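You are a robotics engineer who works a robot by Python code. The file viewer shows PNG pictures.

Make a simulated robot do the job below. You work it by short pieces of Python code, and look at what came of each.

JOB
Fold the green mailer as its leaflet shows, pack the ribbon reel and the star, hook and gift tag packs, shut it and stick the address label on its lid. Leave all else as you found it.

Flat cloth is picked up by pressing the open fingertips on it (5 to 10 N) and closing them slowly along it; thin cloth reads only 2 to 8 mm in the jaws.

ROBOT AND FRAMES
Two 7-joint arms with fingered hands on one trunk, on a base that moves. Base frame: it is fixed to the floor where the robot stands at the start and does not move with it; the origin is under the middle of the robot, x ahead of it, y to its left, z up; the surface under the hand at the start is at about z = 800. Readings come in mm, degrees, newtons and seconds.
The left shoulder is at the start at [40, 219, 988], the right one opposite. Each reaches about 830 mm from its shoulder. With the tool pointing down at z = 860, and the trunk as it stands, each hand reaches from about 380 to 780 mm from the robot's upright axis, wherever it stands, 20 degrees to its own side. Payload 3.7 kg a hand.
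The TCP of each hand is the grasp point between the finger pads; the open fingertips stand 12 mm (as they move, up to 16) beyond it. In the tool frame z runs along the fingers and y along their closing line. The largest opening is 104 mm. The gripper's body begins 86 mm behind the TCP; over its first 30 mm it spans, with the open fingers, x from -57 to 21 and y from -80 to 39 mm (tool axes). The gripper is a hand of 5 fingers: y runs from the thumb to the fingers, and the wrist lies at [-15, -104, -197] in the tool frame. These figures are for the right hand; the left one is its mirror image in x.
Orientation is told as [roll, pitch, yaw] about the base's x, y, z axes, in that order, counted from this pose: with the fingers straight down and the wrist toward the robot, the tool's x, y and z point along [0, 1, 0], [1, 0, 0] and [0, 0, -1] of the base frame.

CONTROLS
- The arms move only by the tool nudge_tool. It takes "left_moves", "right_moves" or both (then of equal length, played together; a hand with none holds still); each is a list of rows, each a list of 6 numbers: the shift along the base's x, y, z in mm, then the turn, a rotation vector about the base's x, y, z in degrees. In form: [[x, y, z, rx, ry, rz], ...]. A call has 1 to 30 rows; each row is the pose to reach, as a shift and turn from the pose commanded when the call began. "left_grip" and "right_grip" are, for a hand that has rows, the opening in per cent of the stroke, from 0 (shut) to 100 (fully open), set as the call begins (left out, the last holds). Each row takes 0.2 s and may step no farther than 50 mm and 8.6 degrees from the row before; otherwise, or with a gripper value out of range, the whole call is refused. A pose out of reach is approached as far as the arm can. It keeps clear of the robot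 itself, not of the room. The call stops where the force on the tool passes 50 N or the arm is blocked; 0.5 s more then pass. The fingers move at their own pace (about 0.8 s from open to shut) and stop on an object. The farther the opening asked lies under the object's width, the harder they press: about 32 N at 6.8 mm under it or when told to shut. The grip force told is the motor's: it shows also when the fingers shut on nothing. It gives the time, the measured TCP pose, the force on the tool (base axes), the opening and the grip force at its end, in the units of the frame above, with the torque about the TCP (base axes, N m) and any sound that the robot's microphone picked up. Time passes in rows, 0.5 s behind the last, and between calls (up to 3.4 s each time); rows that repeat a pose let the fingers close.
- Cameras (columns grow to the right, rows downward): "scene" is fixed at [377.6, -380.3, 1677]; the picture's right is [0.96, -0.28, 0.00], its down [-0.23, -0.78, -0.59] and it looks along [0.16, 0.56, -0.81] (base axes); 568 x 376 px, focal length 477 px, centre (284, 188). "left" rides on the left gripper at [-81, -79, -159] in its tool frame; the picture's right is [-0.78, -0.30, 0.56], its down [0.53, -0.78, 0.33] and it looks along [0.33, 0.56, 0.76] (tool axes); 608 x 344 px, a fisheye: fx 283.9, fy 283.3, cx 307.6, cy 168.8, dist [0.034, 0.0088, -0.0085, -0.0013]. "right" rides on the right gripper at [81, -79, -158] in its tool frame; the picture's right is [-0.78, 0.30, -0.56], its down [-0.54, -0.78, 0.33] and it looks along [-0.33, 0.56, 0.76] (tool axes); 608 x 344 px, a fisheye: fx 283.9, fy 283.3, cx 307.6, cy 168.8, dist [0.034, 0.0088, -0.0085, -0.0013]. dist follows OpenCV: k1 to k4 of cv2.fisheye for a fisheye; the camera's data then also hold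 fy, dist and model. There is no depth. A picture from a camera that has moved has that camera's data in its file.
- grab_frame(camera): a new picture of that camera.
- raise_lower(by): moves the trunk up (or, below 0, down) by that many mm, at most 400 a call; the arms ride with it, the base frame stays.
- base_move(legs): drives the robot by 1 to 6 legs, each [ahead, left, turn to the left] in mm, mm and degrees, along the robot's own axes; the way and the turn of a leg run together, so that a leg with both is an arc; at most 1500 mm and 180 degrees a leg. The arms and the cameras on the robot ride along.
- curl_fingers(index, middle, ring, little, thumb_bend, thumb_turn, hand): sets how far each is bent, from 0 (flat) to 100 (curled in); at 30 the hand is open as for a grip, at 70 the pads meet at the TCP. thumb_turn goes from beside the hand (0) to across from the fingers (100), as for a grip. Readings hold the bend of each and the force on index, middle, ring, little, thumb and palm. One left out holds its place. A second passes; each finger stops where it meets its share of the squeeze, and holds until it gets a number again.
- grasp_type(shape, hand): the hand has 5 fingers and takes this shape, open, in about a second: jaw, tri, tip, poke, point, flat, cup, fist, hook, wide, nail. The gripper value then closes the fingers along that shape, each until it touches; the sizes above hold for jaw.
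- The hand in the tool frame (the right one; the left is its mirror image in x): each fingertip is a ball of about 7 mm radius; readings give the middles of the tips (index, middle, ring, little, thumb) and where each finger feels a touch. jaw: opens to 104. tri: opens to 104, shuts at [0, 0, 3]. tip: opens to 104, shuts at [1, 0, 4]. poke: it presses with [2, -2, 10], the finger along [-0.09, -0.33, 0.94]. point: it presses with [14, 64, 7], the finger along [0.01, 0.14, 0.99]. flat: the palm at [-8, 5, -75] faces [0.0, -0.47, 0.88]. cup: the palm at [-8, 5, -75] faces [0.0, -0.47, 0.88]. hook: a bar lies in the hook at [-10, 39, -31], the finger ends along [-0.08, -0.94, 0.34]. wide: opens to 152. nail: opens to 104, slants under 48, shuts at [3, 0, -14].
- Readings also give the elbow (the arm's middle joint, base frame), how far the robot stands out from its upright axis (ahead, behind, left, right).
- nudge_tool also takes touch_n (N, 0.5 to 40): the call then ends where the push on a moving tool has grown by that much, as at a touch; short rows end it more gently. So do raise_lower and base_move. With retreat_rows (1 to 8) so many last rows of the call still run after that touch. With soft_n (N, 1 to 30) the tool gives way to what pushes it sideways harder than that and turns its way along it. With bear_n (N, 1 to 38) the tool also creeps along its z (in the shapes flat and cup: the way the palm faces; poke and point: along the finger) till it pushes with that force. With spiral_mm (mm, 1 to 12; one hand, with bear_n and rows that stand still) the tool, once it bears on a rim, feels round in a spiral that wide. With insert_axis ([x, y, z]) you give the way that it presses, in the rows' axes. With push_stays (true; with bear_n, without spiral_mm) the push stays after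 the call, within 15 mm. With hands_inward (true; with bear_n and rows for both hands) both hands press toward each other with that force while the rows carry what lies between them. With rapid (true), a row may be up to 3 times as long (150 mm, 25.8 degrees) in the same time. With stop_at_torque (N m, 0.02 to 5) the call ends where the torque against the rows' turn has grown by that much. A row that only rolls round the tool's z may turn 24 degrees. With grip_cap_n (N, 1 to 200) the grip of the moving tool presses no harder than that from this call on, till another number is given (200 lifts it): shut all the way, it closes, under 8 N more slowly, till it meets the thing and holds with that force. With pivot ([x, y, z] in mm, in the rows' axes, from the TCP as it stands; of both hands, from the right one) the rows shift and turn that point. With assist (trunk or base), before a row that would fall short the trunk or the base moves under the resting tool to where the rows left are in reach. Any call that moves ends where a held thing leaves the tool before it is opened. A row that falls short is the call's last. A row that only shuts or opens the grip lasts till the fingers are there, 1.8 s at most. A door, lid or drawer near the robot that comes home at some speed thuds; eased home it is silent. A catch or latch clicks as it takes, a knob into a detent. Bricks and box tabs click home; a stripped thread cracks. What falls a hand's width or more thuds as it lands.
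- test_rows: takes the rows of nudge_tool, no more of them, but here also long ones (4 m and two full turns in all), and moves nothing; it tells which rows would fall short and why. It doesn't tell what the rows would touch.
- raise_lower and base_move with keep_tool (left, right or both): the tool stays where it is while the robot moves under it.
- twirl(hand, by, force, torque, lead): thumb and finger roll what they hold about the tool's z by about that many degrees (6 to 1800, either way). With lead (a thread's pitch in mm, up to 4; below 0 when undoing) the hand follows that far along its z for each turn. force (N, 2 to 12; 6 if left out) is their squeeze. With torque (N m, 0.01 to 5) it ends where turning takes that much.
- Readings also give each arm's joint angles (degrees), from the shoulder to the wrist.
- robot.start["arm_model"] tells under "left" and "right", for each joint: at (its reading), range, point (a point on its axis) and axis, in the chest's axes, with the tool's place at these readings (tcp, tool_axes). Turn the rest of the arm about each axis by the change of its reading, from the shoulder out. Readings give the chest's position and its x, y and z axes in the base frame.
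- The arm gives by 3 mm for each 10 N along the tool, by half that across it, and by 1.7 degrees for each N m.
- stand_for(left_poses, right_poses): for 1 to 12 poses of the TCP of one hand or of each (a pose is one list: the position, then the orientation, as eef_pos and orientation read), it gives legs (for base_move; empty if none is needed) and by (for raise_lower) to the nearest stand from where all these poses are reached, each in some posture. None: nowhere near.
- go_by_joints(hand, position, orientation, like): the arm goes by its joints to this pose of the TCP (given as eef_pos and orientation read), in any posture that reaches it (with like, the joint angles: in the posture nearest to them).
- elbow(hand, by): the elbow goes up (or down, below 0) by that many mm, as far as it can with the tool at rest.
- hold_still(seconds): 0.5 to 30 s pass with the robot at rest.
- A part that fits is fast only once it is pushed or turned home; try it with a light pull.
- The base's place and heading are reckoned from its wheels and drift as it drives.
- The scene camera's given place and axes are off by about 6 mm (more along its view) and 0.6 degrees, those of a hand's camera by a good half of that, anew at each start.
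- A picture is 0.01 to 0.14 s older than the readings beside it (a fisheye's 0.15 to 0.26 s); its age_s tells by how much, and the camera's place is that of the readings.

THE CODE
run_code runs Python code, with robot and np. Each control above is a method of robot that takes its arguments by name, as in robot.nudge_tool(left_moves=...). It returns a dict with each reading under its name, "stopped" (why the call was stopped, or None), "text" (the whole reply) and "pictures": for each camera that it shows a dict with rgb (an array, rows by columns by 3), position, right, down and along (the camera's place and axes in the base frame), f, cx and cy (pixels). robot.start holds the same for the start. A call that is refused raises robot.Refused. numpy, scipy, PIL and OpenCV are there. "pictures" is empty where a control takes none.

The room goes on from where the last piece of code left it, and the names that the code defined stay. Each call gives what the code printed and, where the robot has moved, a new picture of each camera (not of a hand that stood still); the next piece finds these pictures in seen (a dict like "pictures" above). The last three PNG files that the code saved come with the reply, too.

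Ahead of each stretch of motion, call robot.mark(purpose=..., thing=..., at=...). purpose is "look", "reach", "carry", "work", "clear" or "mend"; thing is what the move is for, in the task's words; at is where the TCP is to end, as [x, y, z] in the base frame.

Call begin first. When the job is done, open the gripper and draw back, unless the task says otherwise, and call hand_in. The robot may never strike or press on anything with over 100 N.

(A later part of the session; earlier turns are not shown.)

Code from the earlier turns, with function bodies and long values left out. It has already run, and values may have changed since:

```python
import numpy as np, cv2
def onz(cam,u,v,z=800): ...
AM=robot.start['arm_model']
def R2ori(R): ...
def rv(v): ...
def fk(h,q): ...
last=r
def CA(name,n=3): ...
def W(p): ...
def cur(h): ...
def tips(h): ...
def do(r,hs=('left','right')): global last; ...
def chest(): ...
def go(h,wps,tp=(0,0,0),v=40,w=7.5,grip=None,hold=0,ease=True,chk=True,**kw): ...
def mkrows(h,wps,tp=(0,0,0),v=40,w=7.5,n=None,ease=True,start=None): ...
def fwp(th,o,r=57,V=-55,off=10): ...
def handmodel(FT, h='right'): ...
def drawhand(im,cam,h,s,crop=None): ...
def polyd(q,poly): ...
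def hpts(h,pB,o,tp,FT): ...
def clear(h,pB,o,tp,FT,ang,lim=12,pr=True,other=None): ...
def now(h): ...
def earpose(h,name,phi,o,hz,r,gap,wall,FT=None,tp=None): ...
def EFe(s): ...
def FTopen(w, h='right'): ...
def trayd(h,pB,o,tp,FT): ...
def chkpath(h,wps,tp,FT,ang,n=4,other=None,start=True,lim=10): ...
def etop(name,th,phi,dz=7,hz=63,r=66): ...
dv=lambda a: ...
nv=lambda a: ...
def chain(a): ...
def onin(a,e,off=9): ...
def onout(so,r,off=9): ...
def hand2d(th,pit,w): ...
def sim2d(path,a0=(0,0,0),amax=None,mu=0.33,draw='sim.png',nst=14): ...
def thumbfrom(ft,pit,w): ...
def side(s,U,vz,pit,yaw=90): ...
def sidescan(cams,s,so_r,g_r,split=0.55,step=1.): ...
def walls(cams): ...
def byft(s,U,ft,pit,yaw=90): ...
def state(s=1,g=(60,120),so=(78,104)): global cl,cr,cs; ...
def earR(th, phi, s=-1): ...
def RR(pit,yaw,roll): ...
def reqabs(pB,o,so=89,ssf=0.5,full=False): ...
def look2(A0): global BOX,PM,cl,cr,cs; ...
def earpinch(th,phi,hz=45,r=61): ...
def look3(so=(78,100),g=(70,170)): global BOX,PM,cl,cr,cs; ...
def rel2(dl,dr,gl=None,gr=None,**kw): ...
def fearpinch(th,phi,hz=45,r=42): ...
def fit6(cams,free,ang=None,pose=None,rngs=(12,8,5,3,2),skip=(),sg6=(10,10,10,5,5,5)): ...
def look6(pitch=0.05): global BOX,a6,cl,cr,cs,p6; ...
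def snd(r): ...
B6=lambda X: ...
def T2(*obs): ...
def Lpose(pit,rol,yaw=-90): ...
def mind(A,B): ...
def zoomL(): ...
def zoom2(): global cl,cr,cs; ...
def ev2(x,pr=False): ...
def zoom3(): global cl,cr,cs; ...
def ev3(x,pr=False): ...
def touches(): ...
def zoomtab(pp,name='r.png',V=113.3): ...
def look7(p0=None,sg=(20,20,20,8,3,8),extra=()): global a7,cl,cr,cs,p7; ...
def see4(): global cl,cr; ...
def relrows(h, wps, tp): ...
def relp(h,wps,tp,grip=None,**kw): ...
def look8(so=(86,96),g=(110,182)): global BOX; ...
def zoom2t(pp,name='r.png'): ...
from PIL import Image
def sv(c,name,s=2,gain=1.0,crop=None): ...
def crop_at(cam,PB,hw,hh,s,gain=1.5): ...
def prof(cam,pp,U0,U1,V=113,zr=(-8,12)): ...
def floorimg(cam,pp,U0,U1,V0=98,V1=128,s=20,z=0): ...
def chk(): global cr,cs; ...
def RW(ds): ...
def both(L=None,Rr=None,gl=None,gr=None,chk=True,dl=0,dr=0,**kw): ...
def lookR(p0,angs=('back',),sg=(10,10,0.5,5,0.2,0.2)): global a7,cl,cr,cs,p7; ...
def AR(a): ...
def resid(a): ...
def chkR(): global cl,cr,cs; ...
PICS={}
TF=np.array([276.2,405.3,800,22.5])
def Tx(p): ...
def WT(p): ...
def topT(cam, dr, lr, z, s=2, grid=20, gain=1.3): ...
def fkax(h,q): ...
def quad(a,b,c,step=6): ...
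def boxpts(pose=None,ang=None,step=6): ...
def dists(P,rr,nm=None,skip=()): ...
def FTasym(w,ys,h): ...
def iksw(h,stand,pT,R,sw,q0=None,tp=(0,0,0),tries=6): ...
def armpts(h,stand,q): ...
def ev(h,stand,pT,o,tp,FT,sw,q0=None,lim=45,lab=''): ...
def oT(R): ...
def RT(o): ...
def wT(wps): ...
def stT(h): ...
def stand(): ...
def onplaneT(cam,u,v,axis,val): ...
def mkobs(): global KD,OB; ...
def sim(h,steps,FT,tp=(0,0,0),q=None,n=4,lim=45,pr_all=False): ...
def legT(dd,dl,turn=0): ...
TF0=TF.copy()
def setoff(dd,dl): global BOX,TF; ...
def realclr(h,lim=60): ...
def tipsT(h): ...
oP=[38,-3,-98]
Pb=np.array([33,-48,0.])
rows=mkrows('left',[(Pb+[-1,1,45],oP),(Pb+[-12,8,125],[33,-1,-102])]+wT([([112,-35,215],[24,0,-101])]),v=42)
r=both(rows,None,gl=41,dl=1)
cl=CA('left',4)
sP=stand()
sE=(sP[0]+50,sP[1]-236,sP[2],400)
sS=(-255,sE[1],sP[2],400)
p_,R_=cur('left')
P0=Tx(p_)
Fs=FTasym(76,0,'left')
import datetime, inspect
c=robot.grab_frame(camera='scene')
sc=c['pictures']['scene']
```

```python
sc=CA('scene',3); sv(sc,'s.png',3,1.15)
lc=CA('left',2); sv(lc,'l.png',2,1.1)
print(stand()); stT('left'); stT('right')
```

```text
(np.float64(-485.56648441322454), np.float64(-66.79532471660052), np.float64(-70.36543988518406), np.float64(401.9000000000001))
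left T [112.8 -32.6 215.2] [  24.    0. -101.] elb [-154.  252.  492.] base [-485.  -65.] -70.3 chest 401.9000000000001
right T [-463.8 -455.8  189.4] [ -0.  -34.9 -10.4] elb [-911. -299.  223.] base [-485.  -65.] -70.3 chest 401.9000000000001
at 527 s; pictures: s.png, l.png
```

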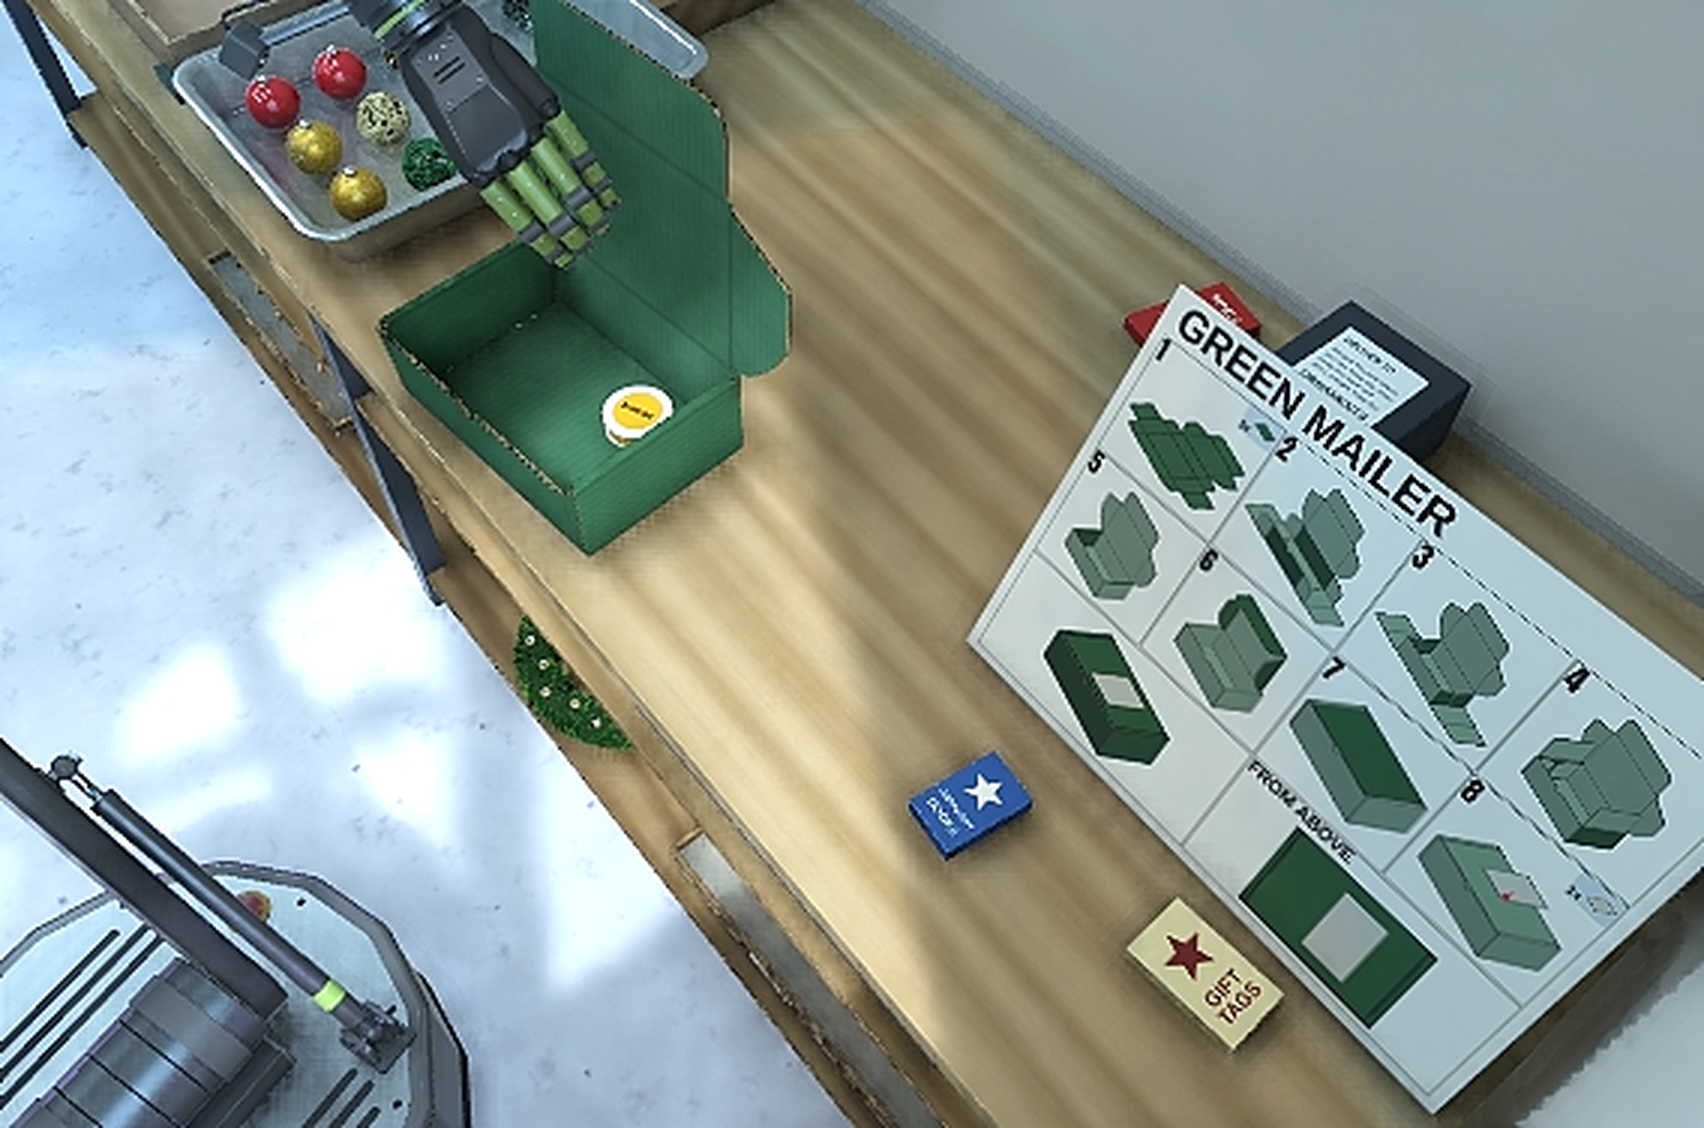

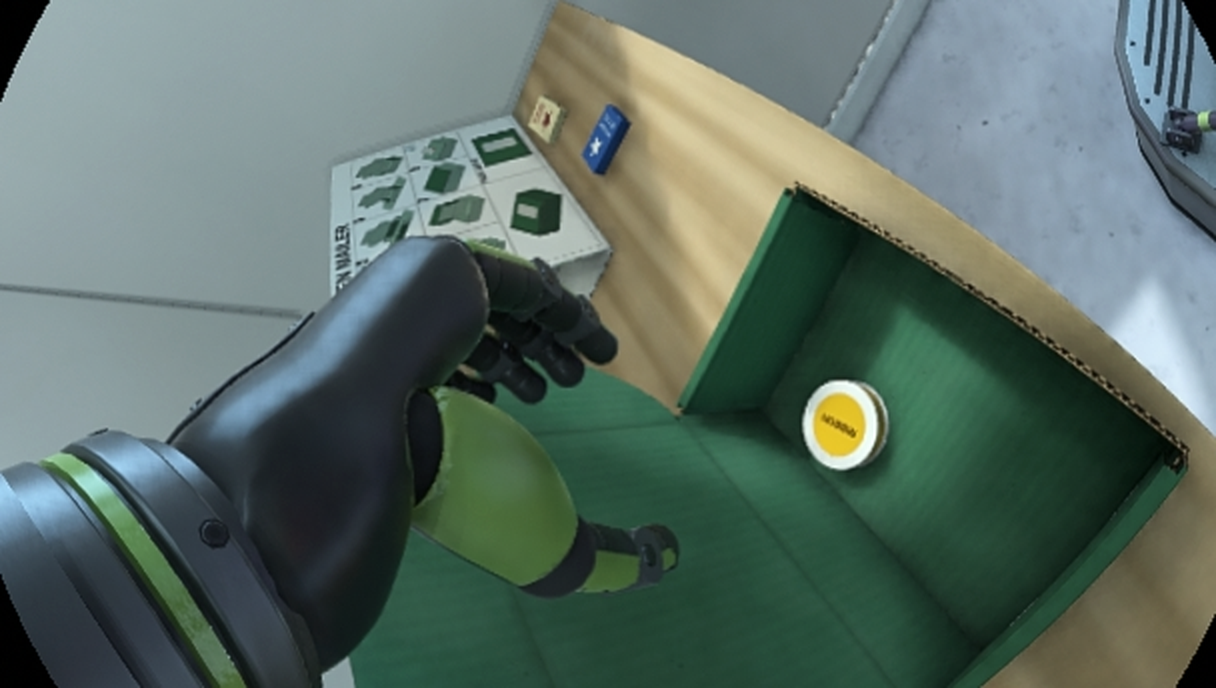

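```python
S0=stand(); p0=[113,-33,215]; o0=[24,0,-101]
print(AM['left']['point'][1], AM['left']['range'])
S1=(-435,-301,-70.3,402); 
for S2 in [(-270,-301,-70.3,420),(-270,-340,-70.3,420)]:
  for o in ([0,0,-13],[0,-12,-13],[15,0,-13]):
    print('---',S2,o)
    off=np.array([S1[0]-S0[0],S2[1]-S0[1],0]); S1b=(S1[0],S2[1],S1[2],S1[3])
    pa=np.array(p0)+off; pb=pa+[S2[0]-S1[0],0,18]
    FT=FTopen(115,'left')
    sim('left',[(S0,p0,o0),(S1b,pa,o0),(S2,pb,o0),(S2,[540,-258,120],o),(S2,[566,-264,14],o)],FT)
```

```text
[38.3, 217.7, 1.0] [[-66.0, 170.0], [-23.0, 147.0], [-147.0, 147.0], [2.0, 144.0], [-164.0, 164.0], [-115.0, 115.0], [-172.0, 172.0]]
--- (-270, -301, -70.3, 420) [0, 0, -13]
[ 164 -267  215] [  24    0 -101] q [ 68 144 -90 117 135 -38 -89] e0 D353 elb [-102   19  493] {}
[ 329 -267  233] [  24    0 -101] q [ 68 144 -90 117 135 -38 -89] e0 D353 elb [ 63  19 511] {'boxH': (21, 'T3')}
[ 540 -258  120] [  0   0 -13] q [ -9 113 -62  76 164  -4 -11] e0 D506 elb [ 238 -187  526] {}
[ 566 -264   14] [  0   0 -13] q [-20  88 -34  54 109 -12  24] e0 D562 elb [ 249 -165  397] {'wallH': (11, 'L3')}
--- (-270, -301, -70.3, 420) [0, -12, -13]
[ 164 -267  215] [  24    0 -101] q [ 68 144 -90 117 135 -38 -89] e0 D353 elb [-102   19  493] {}
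[ 329 -267  233] [  24    0 -101] q [ 68 144 -90 117 135 -38 -89] e0 D353 elb [ 63  19 511] {'boxH': (21, 'T3')}
[ 540 -258  120] [  0 -12 -13] q [  5 112 -73  85 164  15 -17] e0 D477 elb [ 230 -159  522] {}
[ 566 -264   14] [  0 -12 -13] q [  5  91 -69  64 161  13 -21] e0 D539 elb [ 250 -164  410] {'wallH': (13, 'R3')}
--- (-270, -301, -70.3, 420) [15, 0, -13]
[ 164 -267  215] [  24    0 -101] q [ 68 144 -90 117 135 -38 -89] e0 D353 elb [-102   19  493] {}
[ 329 -267  233] [  24    0 -101] q [ 68 144 -90 117 135 -38 -89] e0 D353 elb [ 63  19 511] {'boxH': (21, 'T3')}
[ 540 -258  120] [ 15   0 -13] q [-43 126 -50  80 164   3   4] e0 D494 elb [ 242 -294  538] {}
[ 566 -264   14] [ 15   0 -13] q [-66 110 -22  63 164   4  -4] e18 D542 elb [ 265 -257  446] {'wallH': (12, 'R3')}
--- (-270, -340, -70.3, 420) [0, 0, -13]
[ 164 -306  215] [  24    0 -101] q [ 68 144 -90 117 135 -38 -89] e0 D353 elb [-102  -20  493] {}
[ 329 -306  233] [  24    0 -101] q [ 68 144 -90 117 135 -38 -89] e0 D353 elb [ 63 -20 511] {'leafH': (10, 'R3')}
[ 540 -258  120] [  0   0 -13] q [  8 111 -76  74 164  -7 -18] e0 D511 elb [ 230 -193  518] {}
[ 566 -264   14] [  0   0 -13] q [  7  91 -71  52 158  -9 -19] e0 D566 elb [ 249 -204  406] {'wallH': (11, 'L3')}
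--- (-270, -340, -70.3, 420) [0, -12, -13]
[ 164 -306  215] [  24    0 -101] q [ 68 144 -90 117 135 -38 -89] e0 D353 elb [-102  -20  493] {}
[ 329 -306  233] [  24    0 -101] q [ 68 144 -90 117 135 -38 -89] e0 D353 elb [ 63 -20 511] {'leafH': (10, 'R3')}
[ 540 -258  120] [  0 -12 -13] q [ 29 112 -91  83 164  11 -26] e0 D483 elb [ 215 -156  509] {}
[ 566 -264   14] [  0 -12 -13] q [  42   92 -111   62  136   13    5] e0 D543 elb [ 246 -194  413] {'wallH': (13, 'R3')}
--- (-270, -340, -70.3, 420) [15, 0, -13]
[ 164 -306  215] [  24    0 -101] q [ 68 144 -90 117 135 -38 -89] e0 D353 elb [-102  -20  493] {}
[ 329 -306  233] [  24    0 -101] q [ 68 144 -90 117 135 -38 -89] e0 D353 elb [ 63 -20 511] {'leafH': (10, 'R3')}
[ 540 -258  120] [ 15   0 -13] q [-34 121 -56  79 164   4  -3] e0 D495 elb [ 243 -294  539] {}
[ 566 -264   14] [ 15   0 -13] q [-66 107 -23  61 164   3  -7] e9 D547 elb [ 264 -278  438] {'wallH': (12, 'R3')}
at 527 s; pictures: none, as the robot has not moved
```

```python
FT=FTopen(72,'left')
for S2 in [(-255,-301,-70.3,430),(-255,-335,-70.3,430),(-255,-335,-80,430)]:
  for roll in (15,24):
    o=[roll,0,-103]
    print('--',S2,o)
    for sw in (-45,-30,-15,0):
        ev('left',S2,[562,-263,14],o,(0,0,0),FT,sw,q0=[40,90,-90,60,130,-40,-80],lim=70,lab=str(sw))
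```

```text
-- (-255, -301, -70.3, 430) [15, 0, -103]
-45 q [ 21  71 -79   8   7  68  48] e 17 D 637 dsw -0 elb [ 255 -209  320] {'box': (62, 'up')} {'block': (39, 'R2')}
-30 q [ 21  71 -82   8  10  68  48] e 17 D 637 dsw -0 elb [ 255 -209  320] {'box': (62, 'up')} {'block': (39, 'R2')}
-15 q [ 22  71 -83   8  11  68  48] e 17 D 637 dsw 0 elb [ 255 -209  320] {'box': (62, 'up')} {'block': (39, 'R2')}
0 q [ 22  71 -85   8  13  68  47] e 17 D 637 dsw 0 elb [ 255 -209  320] {'box': (62, 'up')} {'block': (39, 'R2')}
-- (-255, -301, -70.3, 430) [24, 0, -103]
-45 q [ 18  70 -85   8  22  67  39] e 2 D 615 dsw -0 elb [ 251 -203  312] {'box': (53, 'up')} {'block': (40, 'R2')}
-30 q [ 19  70 -95   8  31  68  38] e 2 D 615 dsw -0 elb [ 251 -203  312] {'box': (53, 'up')} {'block': (40, 'R2')}
-15 q [ 18  70 -90   8  26  68  38] e 2 D 615 dsw 0 elb [ 251 -203  312] {'box': (53, 'up')} {'block': (40, 'R2')}
0 q [ 19  70 -95   8  31  68  38] e 2 D 615 dsw 0 elb [ 251 -203  312] {'box': (53, 'up')} {'block': (40, 'R2')}
-- (-255, -335, -70.3, 430) [15, 0, -103]
-45 q [ 12  72 -71   9   8  69  45] e 21 D 644 dsw -0 elb [ 252 -227  321] {} {'block': (39, 'R2')}
-30 q [ 12  72 -72   9   9  69  45] e 21 D 644 dsw -0 elb [ 252 -227  321] {} {'block': (39, 'R2')}
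-15 q [ 13  72 -73   9  10  69  45] e 21 D 644 dsw -0 elb [ 252 -227  321] {} {'block': (39, 'R2')}
0 q [ 13  72 -74   9  11  69  45] e 21 D 644 dsw 0 elb [ 252 -227  321] {} {'block': (39, 'R2')}
-- (-255, -335, -70.3, 430) [24, 0, -103]
-45 q [  7  71 -67   8  14  68  37] e 7 D 622 dsw -0 elb [ 248 -221  313] {'box': (68, 'up')} {'block': (40, 'R2')}
-30 q [  8  71 -70   8  17  68  37] e 7 D 622 dsw -0 elb [ 248 -221  313] {'box': (68, 'up')} {'block': (40, 'R2')}
-15 q [  9  71 -76   8  22  68  36] e 7 D 622 dsw -0 elb [ 248 -221  313] {'box': (68, 'up')} {'block': (40, 'R2')}
0 q [  8  71 -73   8  19  68  37] e 7 D 622 dsw 0 elb [ 248 -221  313] {'box': (68, 'up')} {'block': (40, 'R2')}
-- (-255, -335, -80, 430) [15, 0, -103]
-45 q [-22  72 -70   9  45  72  40] e 25 D 651 dsw 0 elb [ 251 -246  322] {} {'block': (39, 'R2')}
-30 q [-23  72 -70   9  45  71  40] e 25 D 651 dsw 48 elb [ 252 -247  324] {} {'block': (39, 'R2')}
-15 q [-25  72 -58   9  33  71  41] e 25 D 651 dsw 13 elb [ 251 -246  323] {} {'block': (39, 'R2')}
0 q [-25  72 -56   9  32  71  41] e 25 D 651 dsw 10 elb [ 252 -246  323] {} {'block': (39, 'R2')}
-- (-255, -335, -80, 430) [24, 0, -103]
-45 q [-23  70 -78   8  59  71  31] e 12 D 630 dsw -0 elb [ 246 -240  314] {} {'block': (40, 'R2')}
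-30 q [-24  70 -75   8  56  71  31] e 12 D 630 dsw 2 elb [ 246 -240  315] {} {'block': (40, 'R2')}
-15 q [-24  71 -74   9  56  71  31] e 12 D 630 dsw 33 elb [ 247 -241  317] {} {'block': (40, 'R2')}
0 q [ 165  116  -48    7   19  -77 -143] e 12 D 630 dsw 1 elb [ 246 -240  315] {} {'block': (40, 'R2')}
at 527 s; pictures: none, as the robot has not moved
```

```python
FT=FTopen(110,'left')
for S2 in [(-275,-301,-70.3,402)]:
  for roll in (0,10,20):
    o=[roll,0,-13]
    print('--',S2,o)
    for sw in (-60,-40,-20,0,20):
        ev('left',S2,[566,-264,14],o,(0,0,0),FT,sw,q0=[20,90,-80,55,130,-10,0],lim=70,lab=str(sw))
print(list(PICS.keys()))
```

```text
-- (-275, -301, -70.3, 402) [0, 0, -13]
-60 q [  93   92 -144   55  107  -15   23] e 0 D 560 dsw 17 elb [ 243 -159  387] {'box': (59, 'up')} {'wall': (13, 'L3')}
-40 q [  58   91 -111   55  111  -14   22] e 0 D 560 dsw 0 elb [ 244 -163  391] {'box': (64, 'up')} {'wall': (13, 'L3')}
-20 q [-54  98 -15  55 161  -7 -13] e 0 D 560 dsw -2 elb [ 253 -196  409] {} {'wall': (13, 'L3')}
0 q [-54  98 -15  55 161  -7 -13] e 0 D 560 dsw -22 elb [ 253 -196  409] {} {'wall': (13, 'L3')}
20 q [-54  98 -15  55 161  -7 -13] e 0 D 560 dsw -42 elb [ 253 -196  409] {} {'wall': (13, 'L3')}
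-- (-275, -301, -70.3, 402) [10, 0, -13]
-60 q [  96   90 -144   59   73  -23   51] e 0 D 552 dsw 14 elb [ 245 -167  388] {'box': (64, 'up')} {'wall': (14, 'R3')}
-40 q [-43  92 -10  59  75 -21  53] e 0 D 552 dsw -1 elb [ 248 -175  395] {} {'wall': (14, 'R3')}
-20 q [-58 102 -12  59  87 -10  59] e 0 D 552 dsw -0 elb [ 257 -216  418] {} {'wall': (14, 'R3')}
0 q [-63 106 -16  59  96  -5  58] e 0 D 552 dsw -11 elb [ 259 -237  423] {} {'wall': (14, 'R3')}
20 q [-63 106 -16  59  96  -5  59] e 0 D 552 dsw -30 elb [ 259 -237  424] {} {'wall': (14, 'R3')}
-- (-275, -301, -70.3, 402) [20, 0, -13]
-60 q [-20  84 -16  60  52 -38  53] e 0 D 548 dsw 0 elb [ 241 -163  362] {'box': (41, 'up')} {'block': (45, 'palmI'), 'label': (48, 'cam'), 'wall': (15, 'R3')}
-40 q [  94   87 -144   60   59  -31   62] e 0 D 548 dsw -4 elb [ 251 -186  390] {} {'block': (45, 'palmI'), 'label': (48, 'cam'), 'wall': (15, 'R3')}
-20 q [  94   87 -144   60   59  -31   62] e 0 D 548 dsw -24 elb [ 251 -187  390] {} {'block': (45, 'palmI'), 'label': (48, 'cam'), 'wall': (15, 'R3')}
0 q [  94   87 -144   60   59  -31   62] e 0 D 548 dsw -44 elb [ 251 -187  390] {} {'block': (45, 'palmI'), 'label': (48, 'cam'), 'wall': (15, 'R3')}
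20 q [  94   87 -144   60   59  -31   62] e 0 D 548 dsw -64 elb [ 251 -187  390] {} {'block': (45, 'palmI'), 'label': (48, 'cam'), 'wall': (15, 'R3')}
['l1', 'r1', 's1', 'l2', 's2', 'l3', 'l4', 'l5']
at 527 s; pictures: none, as the robot has not moved
```

```python
S2=(-275,-301,-70.3,402); S1b=(-435,-301,-70.3,402)
pa=np.array(p0)+[S1b[0]-S0[0],S1b[1]-S0[1],0]; pb=pa+[S2[0]-S1b[0],0,0]
for mids in ([([470,-262,170],[24,0,-85]),([545,-260,110],[20,0,-40]),([562,-263,50],[10,0,-13])],
             [([470,-262,170],[24,10,-70]),([545,-260,110],[20,10,-30]),([562,-263,50],[10,0,-13])],
             [([450,-262,130],[24,0,-80]),([530,-260,70],[16,0,-40]),([562,-263,45],[10,0,-13])],
             [([420,-262,110],[24,10,-60]),([510,-260,70],[16,8,-25]),([562,-263,45],[10,0,-13])]):
    print('---')
    sim('left',[(S2,pb,o0)]+[(S2,p,o) for p,o in mids]+[(S2,[566,-264,14],[10,0,-13])],FT,n=6)
```

```text
---
[ 470 -262  170] [ 24   0 -85] q [ 67 123 -94  89 136 -31 -83] e0 D465 elb [154 -34 463] {}
[ 545 -260  110] [ 20   0 -40] q [ -9 114 -60  78 153   1 -34] e0 D499 elb [ 232 -188  511] {}
[ 562 -263   50] [ 10   0 -13] q [-52 113 -35  65 164  -1  -2] e0 D536 elb [ 255 -257  461] {'wallH': (18, 'R3')}
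[ 566 -264   14] [ 10   0 -13] q [-66 109 -19  59 123  -2  37] e1 D552 elb [ 260 -252  425] {'wallH': (14, 'R3')}
---
[ 470 -262  170] [ 24  10 -70] q [ 27 124 -75  94 131 -16 -52] e0 D444 elb [ 178 -107  548] {}
[ 545 -260  110] [ 20  10 -30] q [-31 118 -46  70 145 -13 -10] e0 D522 elb [ 241 -243  511] {'wallH': (29, 'L3')}
[ 562 -263   50] [ 10   0 -13] q [-52 113 -35  65 156  -1   6] e0 D536 elb [ 255 -257  461] {'wallH': (18, 'R3')}
[ 566 -264   14] [ 10   0 -13] q [-66 109 -19  59 121  -2  38] e0 D552 elb [ 260 -251  425] {'wallH': (14, 'R3')}
---
[ 450 -262  130] [ 24   0 -80] q [  65  123 -100   95  135  -19  -78] e0 D442 elb [154 -35 467] {}
[ 530 -260   70] [ 16   0 -40] q [  0 107 -66  77 158   1 -42] e0 D503 elb [ 235 -167  481] {}
[ 562 -263   45] [ 10   0 -13] q [-54 113 -33  64 164  -1  -2] e0 D538 elb [ 256 -258  457] {'wallH': (18, 'R3')}
[ 566 -264   14] [ 10   0 -13] q [-66 109 -19  59 123  -2  37] e1 D552 elb [ 260 -252  425] {'wallH': (14, 'R3')}
---
[ 420 -262  110] [ 24  10 -60] q [  1 125 -71 107 155   9 -56] e0 D396 elb [ 199 -177  569] {}
[ 510 -260   70] [ 16   8 -25] q [-38 119 -47  79 164  -2 -16] e0 D497 elb [ 243 -260  507] {}
[ 562 -263   45] [ 10   0 -13] q [-54 113 -33  64 164  -1  -2] e0 D538 elb [ 256 -258  457] {'wallH': (18, 'R3')}
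[ 566 -264   14] [ 10   0 -13] q [-66 109 -19  59 123  -2  37] e1 D552 elb [ 260 -252  425] {'wallH': (14, 'R3')}
at 527 s; pictures: none, as the robot has not moved
```

```python
def simj(h,s,qa,qb,FT,n=10,lim=45):
    A=rv([0,0,s[2]]); c=np.array([s[0],s[1],s[3]])
    for t in np.linspace(0,1,n+1):
        q=np.array(qa)*(1-t)+np.array(qb)*t; a,B,_=fk(h,q); p=c+A@a; R=A@B
        P,rr,nm,pts=armpts(h,s,q); H=hpts(h,p,R,(0,0,0),FT)
        print('%.1f'%t,p.round().astype(int),R2ori(R).round().astype(int),'elb',pts[3].round().astype(int),{k:v for k,v in dists(P,rr,nm).items() if v[0]<lim},{k:v for k,v in dists(*H).items() if v[0]<lim})
qn=np.array(last['left_joint angles'])
for sw in (-50,-35,-20):
    qh=ev('left',S2,[545,-260,75],[10,0,-13],(0,0,0),FT,sw,q0=[50,95,-100,65,90,-20,40],lim=70,lab=str(sw))
qh=ev('left',S2,[545,-260,75],[10,0,-13],(0,0,0),FT,-40,q0=[50,95,-100,65,90,-20,40],lim=70)
simj('left',S2,qn,qh,FT)
sim('left',[(S2,[545,-260,75],[10,0,-13]),(S2,[566,-264,45],[10,0,-13]),(S2,[566,-264,14],[10,0,-13]),(S2,[560,-264,70],[10,0,-13]),(S2,[470,-262,170],[20,0,-50]),(S2,pb,[10,0,-90])],FT,q=qh)
```

```text
-50 q [ 42 101 -84  73  68 -29  55] e 0 D 514 dsw -0 elb [ 230 -132  437] {} {'wall': (35, 'R3')}
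-35 q [  4 104 -60  73  73 -21  62] e 0 D 514 dsw -0 elb [ 238 -164  465] {} {'wall': (35, 'R3')}
-20 q [-20 109 -49  73  76 -12  71] e 0 D 514 dsw -0 elb [ 244 -202  484] {} {'wall': (35, 'R3')}
 q [ 15 103 -66  73  71 -24  59] e 0 D 514 dsw -0 elb [ 236 -152  457] {} {'wall': (35, 'R3')}
0.0 [ 322 -267  217] [  24    0 -101] elb [ 55  19 494] {} {}
0.1 [ 350 -254  210] [ 20   4 -92] elb [ 79   3 509] {} {}
0.2 [ 378 -247  203] [ 18   8 -82] elb [102 -15 519] {} {}
0.3 [ 404 -243  196] [ 17  10 -73] elb [125 -34 525] {} {}
0.4 [ 430 -243  187] [ 17  11 -64] elb [147 -54 527] {} {}
0.5 [ 455 -246  176] [ 17  11 -54] elb [167 -74 525] {} {}
0.6 [ 478 -250  162] [ 17  10 -45] elb [185 -93 518] {} {}
0.7 [ 498 -255  144] [ 17   8 -37] elb [ 201 -111  508] {} {}
0.8 [ 517 -259  124] [ 15   5 -29] elb [ 215 -127  493] {} {'leaf': (40, 'cam')}
0.9 [ 532 -261  101] [ 13   2 -21] elb [ 227 -141  476] {} {}
1.0 [ 545 -260   75] [ 10   0 -13] elb [ 236 -152  457] {} {'wall': (35, 'R3')}
[ 566 -264   45] [ 10   0 -13] q [ 16  95 -64  63  76 -24  50] e0 D542 elb [ 244 -162  415] {'wallH': (14, 'R3')}
[ 566 -264   14] [ 10   0 -13] q [ 15  90 -64  59  73 -22  51] e0 D552 elb [ 246 -169  390] {'wallH': (14, 'R3')}
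[ 560 -264   70] [ 10   0 -13] q [ 16  99 -64  68  76 -25  52] e0 D529 elb [ 240 -156  439] {'wallH': (16, 'L3')}
[ 470 -262  170] [ 20   0 -50] q [ 19 126 -76 100  58  -3  46] e0 D424 elb [ 176 -125  568] {}
[ 324 -267  215] [ 10   0 -90] q [ 12 143 -85 112  37  40  41] e0 D375 elb [ 120 -149  640] {}
at 527 s; pictures: none, as the robot has not moved
```

```python
robot.mark(purpose='reach',thing='star pack',at=WT([566,-264,14]).round().tolist())
r=do(robot.base_move(legs=[legT(50,-236),legT(158,0)])); stT('left'); stT('right'); print(stand()); snd(r)
lc=CA('left',3); sv(lc,'l.png',2,1.1)
```

```text
t 530.8 stopped: None | chest z 1201.7 base [129.0, 39.5, -47.7]
  left tcpB [ 191.4 -269.6  210.6] oB [  24.1   -0.1 -107. ] FB [ 0.7 -0.2 -0.8] w 64.1 ff [0.0, 0.1, 0.0, 0.0, 0.0, 0.0] q [ 68 144 -90 117 135 -38 -89] elb [-46.  45. 490.]
  right tcpB [-426.6 -626.9  187. ] oB [ -0.2 -34.8 -16.3] FB [-0.2  0.2 -0.5] w 46.0 ff [0.0, 0.0, 0.0, 0.1, 0.0, 0.0] q [  5  56 -16 133  82 -37 -24] elb [-854. -428.  222.]
left T [ 319.5 -262.6  213.6] [  24.1   -0.1 -100.8] elb [ 50.  25. 494.] base [-278. -295.] -70.2 chest 401.70000000000005
right T [-256.3 -684.5  190. ] [ -0.2 -34.8 -10.1] elb [-703. -533.  225.] base [-278. -295.] -70.2 chest 401.70000000000005
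(np.float64(-279.47836331637797), np.float64(-296.2262213778207), np.float64(-70.21128062187091), np.float64(401.70000000000005))
SOUND: [] []
at 531 s; pictures: scene, right, left, l.png
```

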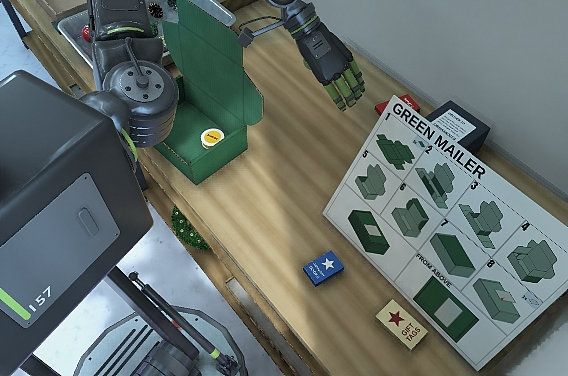

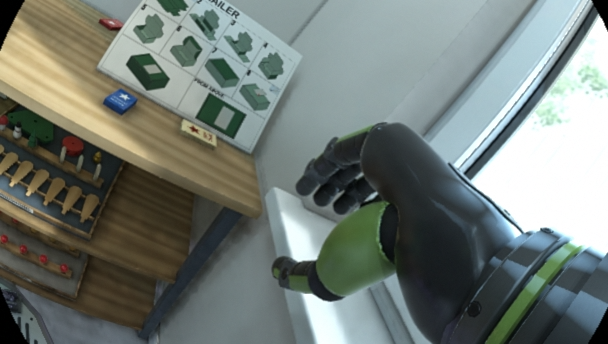

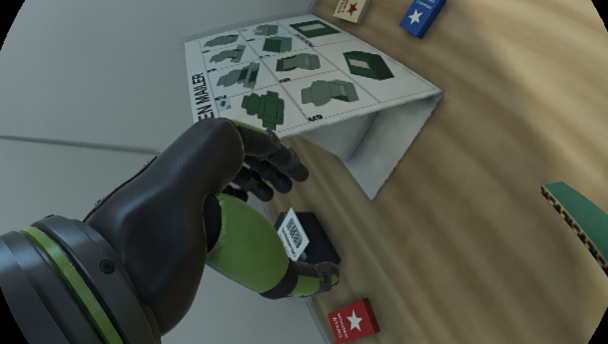

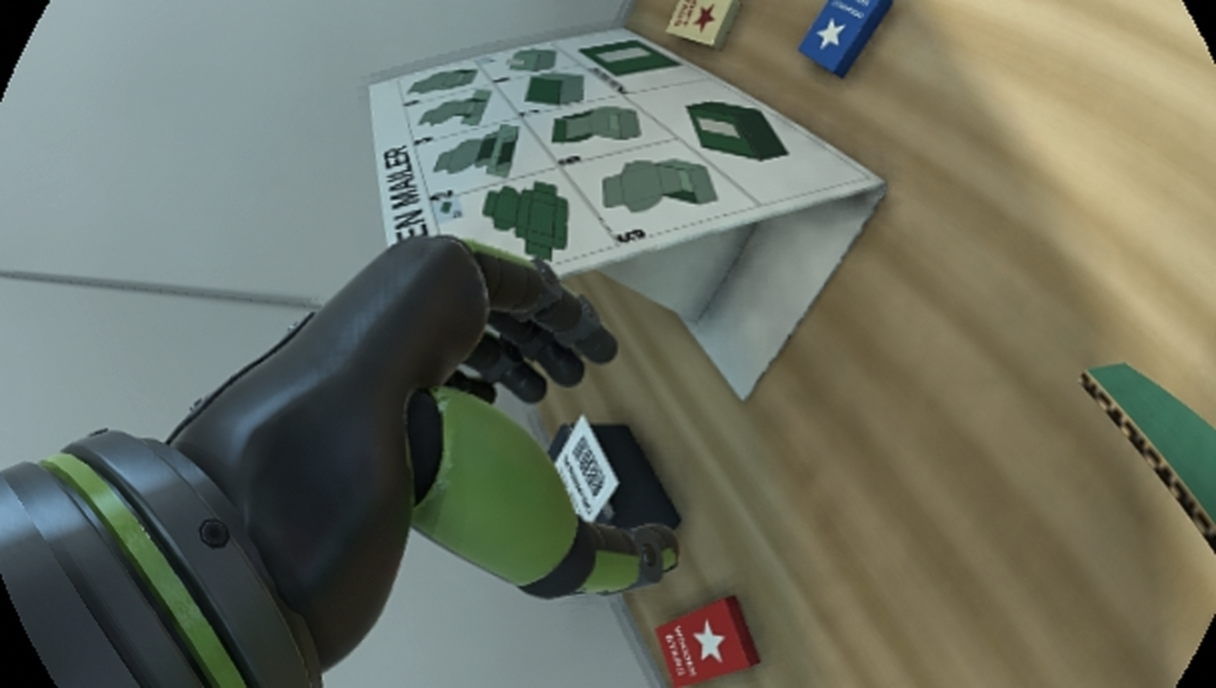

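```python
PICS['l6']=lc
zt=WT([0,0,0])[2]
for nm,(u,v),z in (('leaf corner',(443.5,92.5),0),('foot',(372.5,200),0),('star near-right top',(367.5,297.5),15),('star near-right bot',(370,299),0),('star near-left top',(377,332),15),('star far right top',(328,314),15)):
    print(nm,Tx(onz(lc,u-0.25,v-0.25,zt+z)).round(1))
Image.fromarray(topT(lc,(470,680),(-490,-200),15,s=3)).save('a.png')
```

```text
leaf corner [ 213.9 -376.1    0. ]
foot [ 403.8 -371.2    0. ]
star near-right top [ 501.3 -258.7   15. ]
star near-right bot [ 513.1 -258.9    0. ]
star near-left top [ 519.5 -206.8   15. ]
star far right top [ 608.  -283.4   15. ]
at 531 s; pictures: a.png
```

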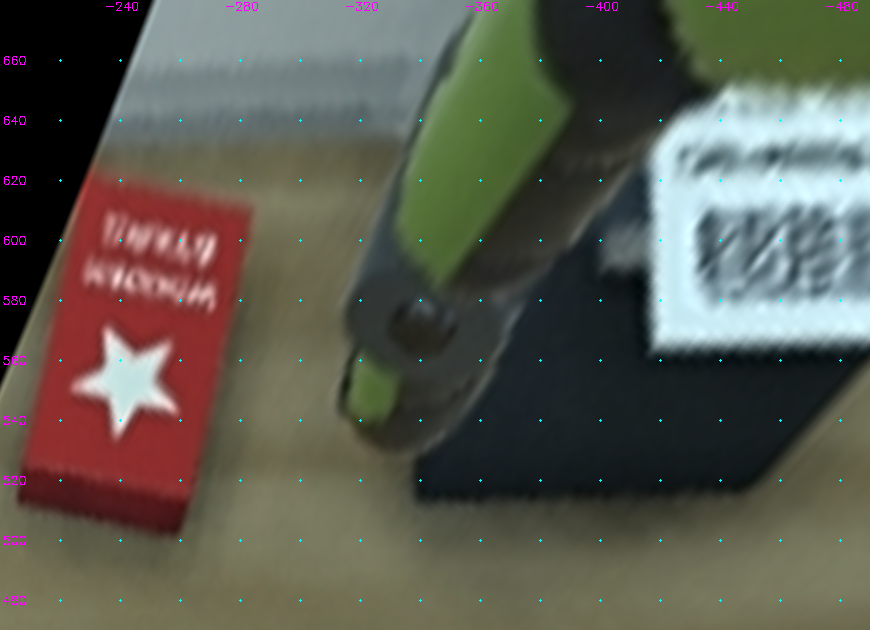

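```python
print(TF-TF0)
setoff(4,28.5); mkobs()
S2=stand(); print(S2)
ph=[546,-257,75]; oh=[10,0,-12]
qh=ev('left',S2,ph,oh,(0,0,0),FT,-40,q0=[15,103,-66,73,71,-24,59],lim=70)
simj('left',S2,np.array(last['left_joint angles']),qh,FTopen(64,'left'),n=6)
```

```text
[-2.9 13.4  0.   0. ]
(np.float64(-280.978363316378), np.float64(-311.22622137782076), np.float64(-70.21128062187091), np.float64(401.70000000000005))
 q [ 18 102 -69  71  75 -23  55] e 0 D 521 dsw 0 elb [ 229 -159  453] {} {'wall': (34, 'R3')}
0.0 [ 316 -275  217] [  24    0 -101] elb [ 48  10 493] {} {}
0.2 [ 364 -257  204] [ 18   6 -85] elb [ 88 -17 514] {} {}
0.3 [ 410 -249  191] [ 17  10 -69] elb [126 -48 523] {} {}
0.5 [ 452 -250  173] [ 17  10 -54] elb [160 -81 521] {} {}
0.7 [ 490 -255  148] [ 16   8 -39] elb [ 190 -112  507] {} {}
0.8 [ 522 -259  115] [ 14   4 -25] elb [ 213 -139  484] {} {'leaf': (43, 'cam')}
1.0 [ 546 -257   75] [ 10   0 -12] elb [ 229 -159  453] {} {}
at 531 s; pictures: none, as the robot has not moved
```

```python
q_ride=np.array(last['left_joint angles']); p_ride,R_ride=cur('left')
robot.mark(purpose='reach',thing='star pack',at=WT([567,-261,14]).round().tolist())
r=do(robot.go_by_joints(hand='left',position=WT(ph).round(1).tolist(),orientation=R2ori(RT(oh)).round(2).tolist(),like=qh.round(1).tolist()),('left',)); stT('left'); realclr('left',70); snd(r)
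lc=CA('left',3); sv(lc,'l.png',2,1.2)
Image.fromarray(topT(lc,(470,680),(-400,-180),15,s=3)).save('a.png')
```

```text
t 534.5 stopped: None | chest z 1199.8 base [129.0, 39.4, -47.7]
  left tcpB [ 418.6 -286.8   71.7] oB [ 10.2   0.3 -17.6] FB [0.7 0.1 0.1] w 64.1 ff [0.1, 0.0, 0.1, 0.0, 0.0, 0.0] q [ 20 103 -70  72  75 -24  55] elb [ 112. -157.  449.]
left T [ 545.6 -258.3   74.7] [ 10.2   0.3 -11.8] elb [ 227. -160.  452.] base [-280. -310.] -70.2 chest 399.79999999999995
arm {} hand {'wall': (47, 'R1')}
SOUND: [] []
at 535 s; pictures: scene, left, l.png, a.png
```

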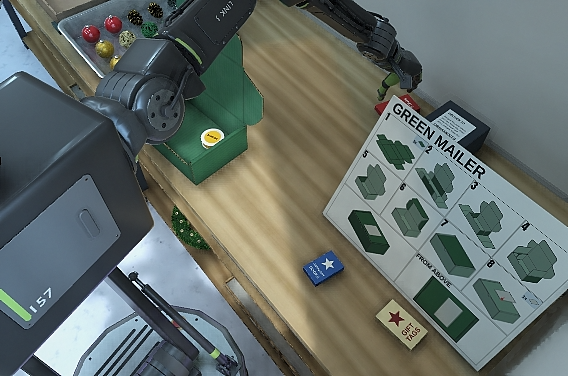

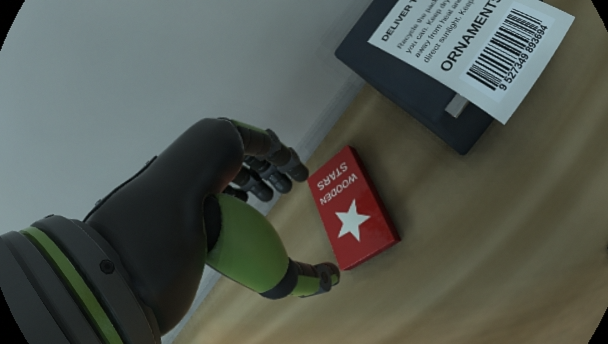

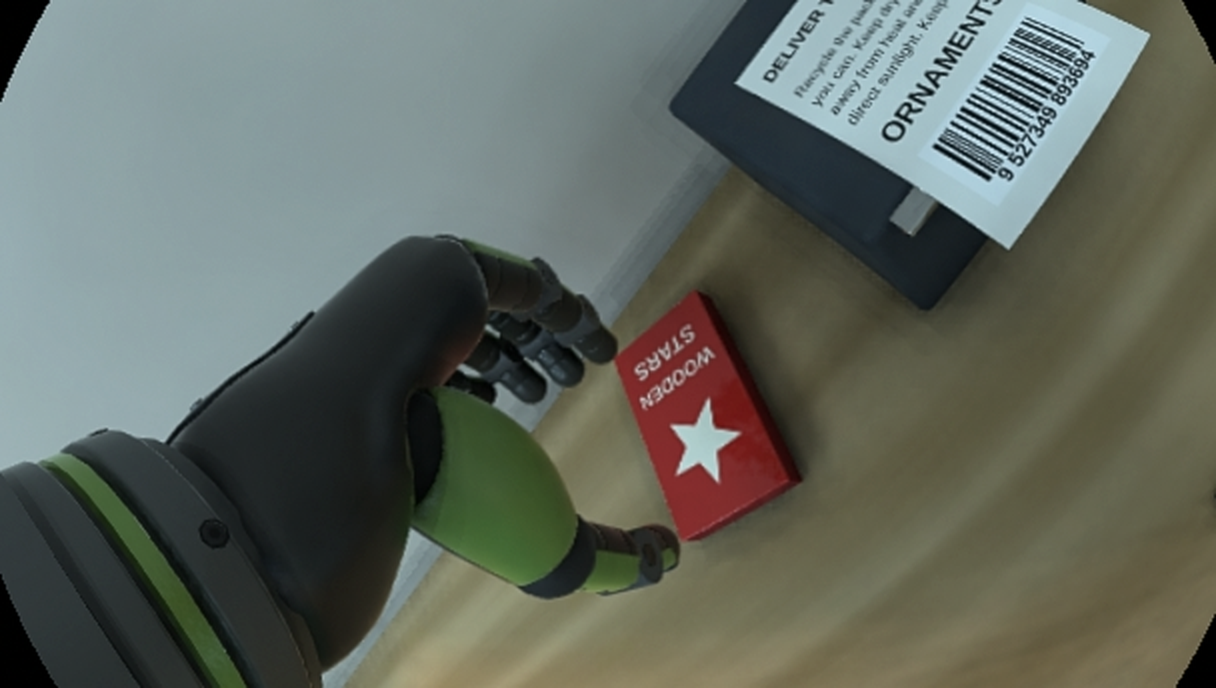

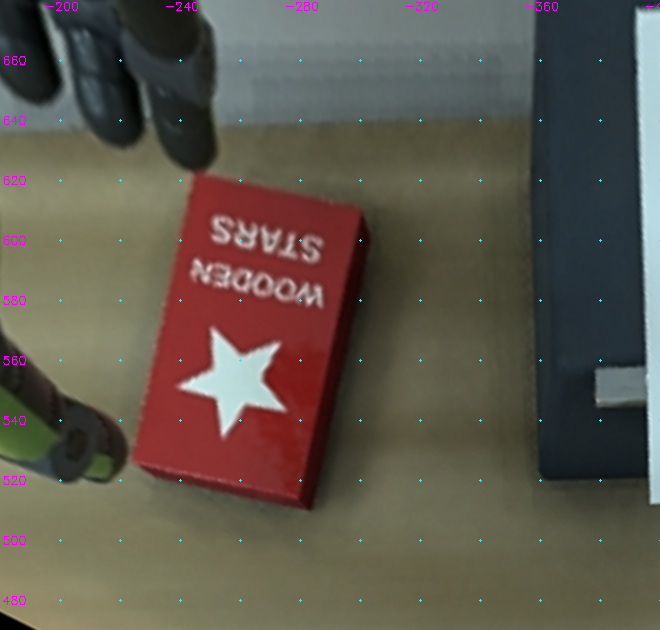

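```python
PICS['l7']=lc
og=[10,0,-12]
r=go('left',wT([([566,-264,46],og),([567.5,-264.5,15.5],og)]),v=14,grip=74,hold=0); stT('left'); realclr('left',40); print(tipsT('left') if False else Tx(W(tips('left'))).round(1) if False else '')
p_,R_=cur('left'); print(Tx(p_+np.array(last['left_fingertips'])@R_.T).round(1)); snd(r)
lc=CA('left',2); sv(lc,'l.png',2,1.2)
```

```text
t 536.2 stopped: None | chest z 1199.8 base [129.0, 39.5, -47.7]
  left tcpB [ 440.7 -293.4   12.9] oB [  9.7  -0.1 -18. ] FB [-0.4 -0.1 -0.2] w 110.7 ff [0.1, 0.1, 0.0, 0.1, 0.0, 0.1] q [ 19  91 -69  57  79 -21  47] elb [ 125. -179.  388.]
  >> left joints allow a turn about the tool's z of [0.0, -70.0]
left T [ 568.2 -262.7   15.9] [  9.7  -0.1 -12.2] elb [ 243. -180.  391.] base [-280. -310.] -70.2 chest 399.79999999999995
arm {} hand {'wall': (12, 'R3')}

[[ 628.3 -281.9   14.2]
 [ 632.  -265.2   16.3]
 [ 636.2 -251.    22.8]
 [ 634.4 -238.4   42.7]
 [ 505.6 -249.1   15.8]]
SOUND: [] []
at 536 s; pictures: scene, left, l.png
```

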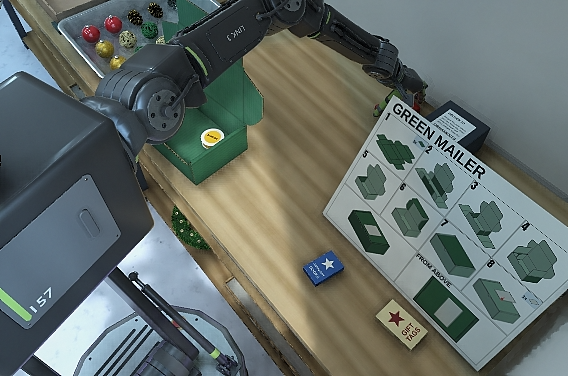

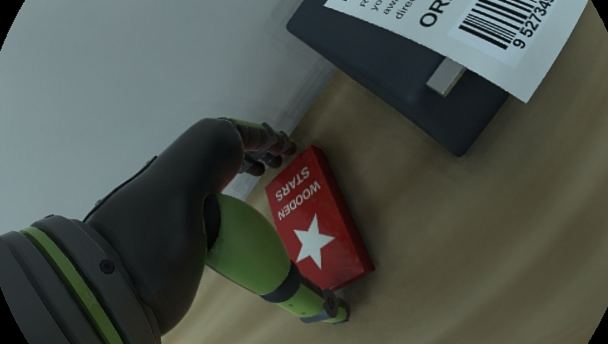

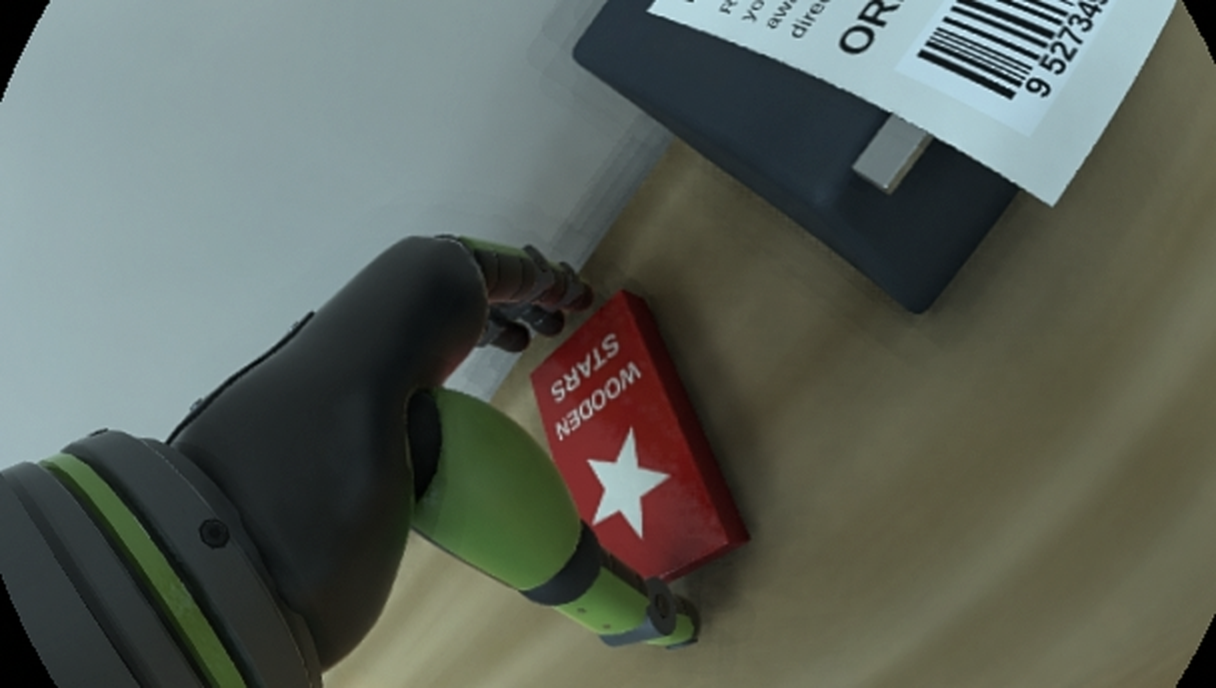

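```python
r=do(robot.nudge_tool(left_moves=[[0,0,-4.3,0,0,0]]),('left',))
r=do(robot.nudge_tool(left_moves=[[0,0,0,0,0,0]],left_grip=50,grip_cap_n=14),('left',)); stT('left')
p_,R_=cur('left'); print(Tx(p_+np.array(last['left_fingertips'])@R_.T).round(1)); snd(r); print(last.get('left_grip_force'))
lc=CA('left',2); sv(lc,'l.png',2,1.2)
```

```text
t 536.7 stopped: None | chest z 1199.8 base [129.0, 39.4, -47.7]
  left tcpB [ 440.3 -293.9    8.8] oB [  9.8  -0.1 -18. ] FB [0.5 0.4 0. ] w 110.7 ff [0.0, 0.0, 0.0, 0.0, 0.1, 0.0] q [ 19  90 -69  56  78 -21  47] elb [ 120. -178.  383.]
  >> left joints allow a turn about the tool's z of [0.0, -70.0]
t 538.0 stopped: None | chest z 1199.8 base [129.0, 39.5, -47.7]
  left tcpB [ 439.7 -295.    10. ] oB [  9.8   0.  -18. ] FB [ 1.  -0.7  4. ] w 94.2 ff [10.1, 4.8, 1.2, 0.0, 15.2, 0.1] q [ 19  90 -69  56  79 -21  46] elb [ 126. -178.  386.]
  >> left_mean force [0.14, 0.02, 0.96]
  >> left_touch [[-5.8, 44.9, 3.6], [10.9, 45.2, 3.7], [26.6, 45.5, 2.2], None, [0.7, -53.4, -1.5]]
  >> right_mean force [0.08, 0.08, -0.05]
  >> left joints allow a turn about the tool's z of [0.0, -70.0]
left T [ 567.4 -264.3   13. ] [  9.8   0.  -12.2] elb [ 243. -180.  389.] base [-280. -310.] -70.2 chest 399.79999999999995
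[[ 615.3 -280.     9.2]
 [ 619.1 -263.6   11.4]
 [ 623.2 -249.1   17.2]
 [ 618.1 -234.3   32.7]
 [ 509.1 -249.8   11.7]]
SOUND: [] []
None
at 538 s; pictures: scene, left, l.png
```

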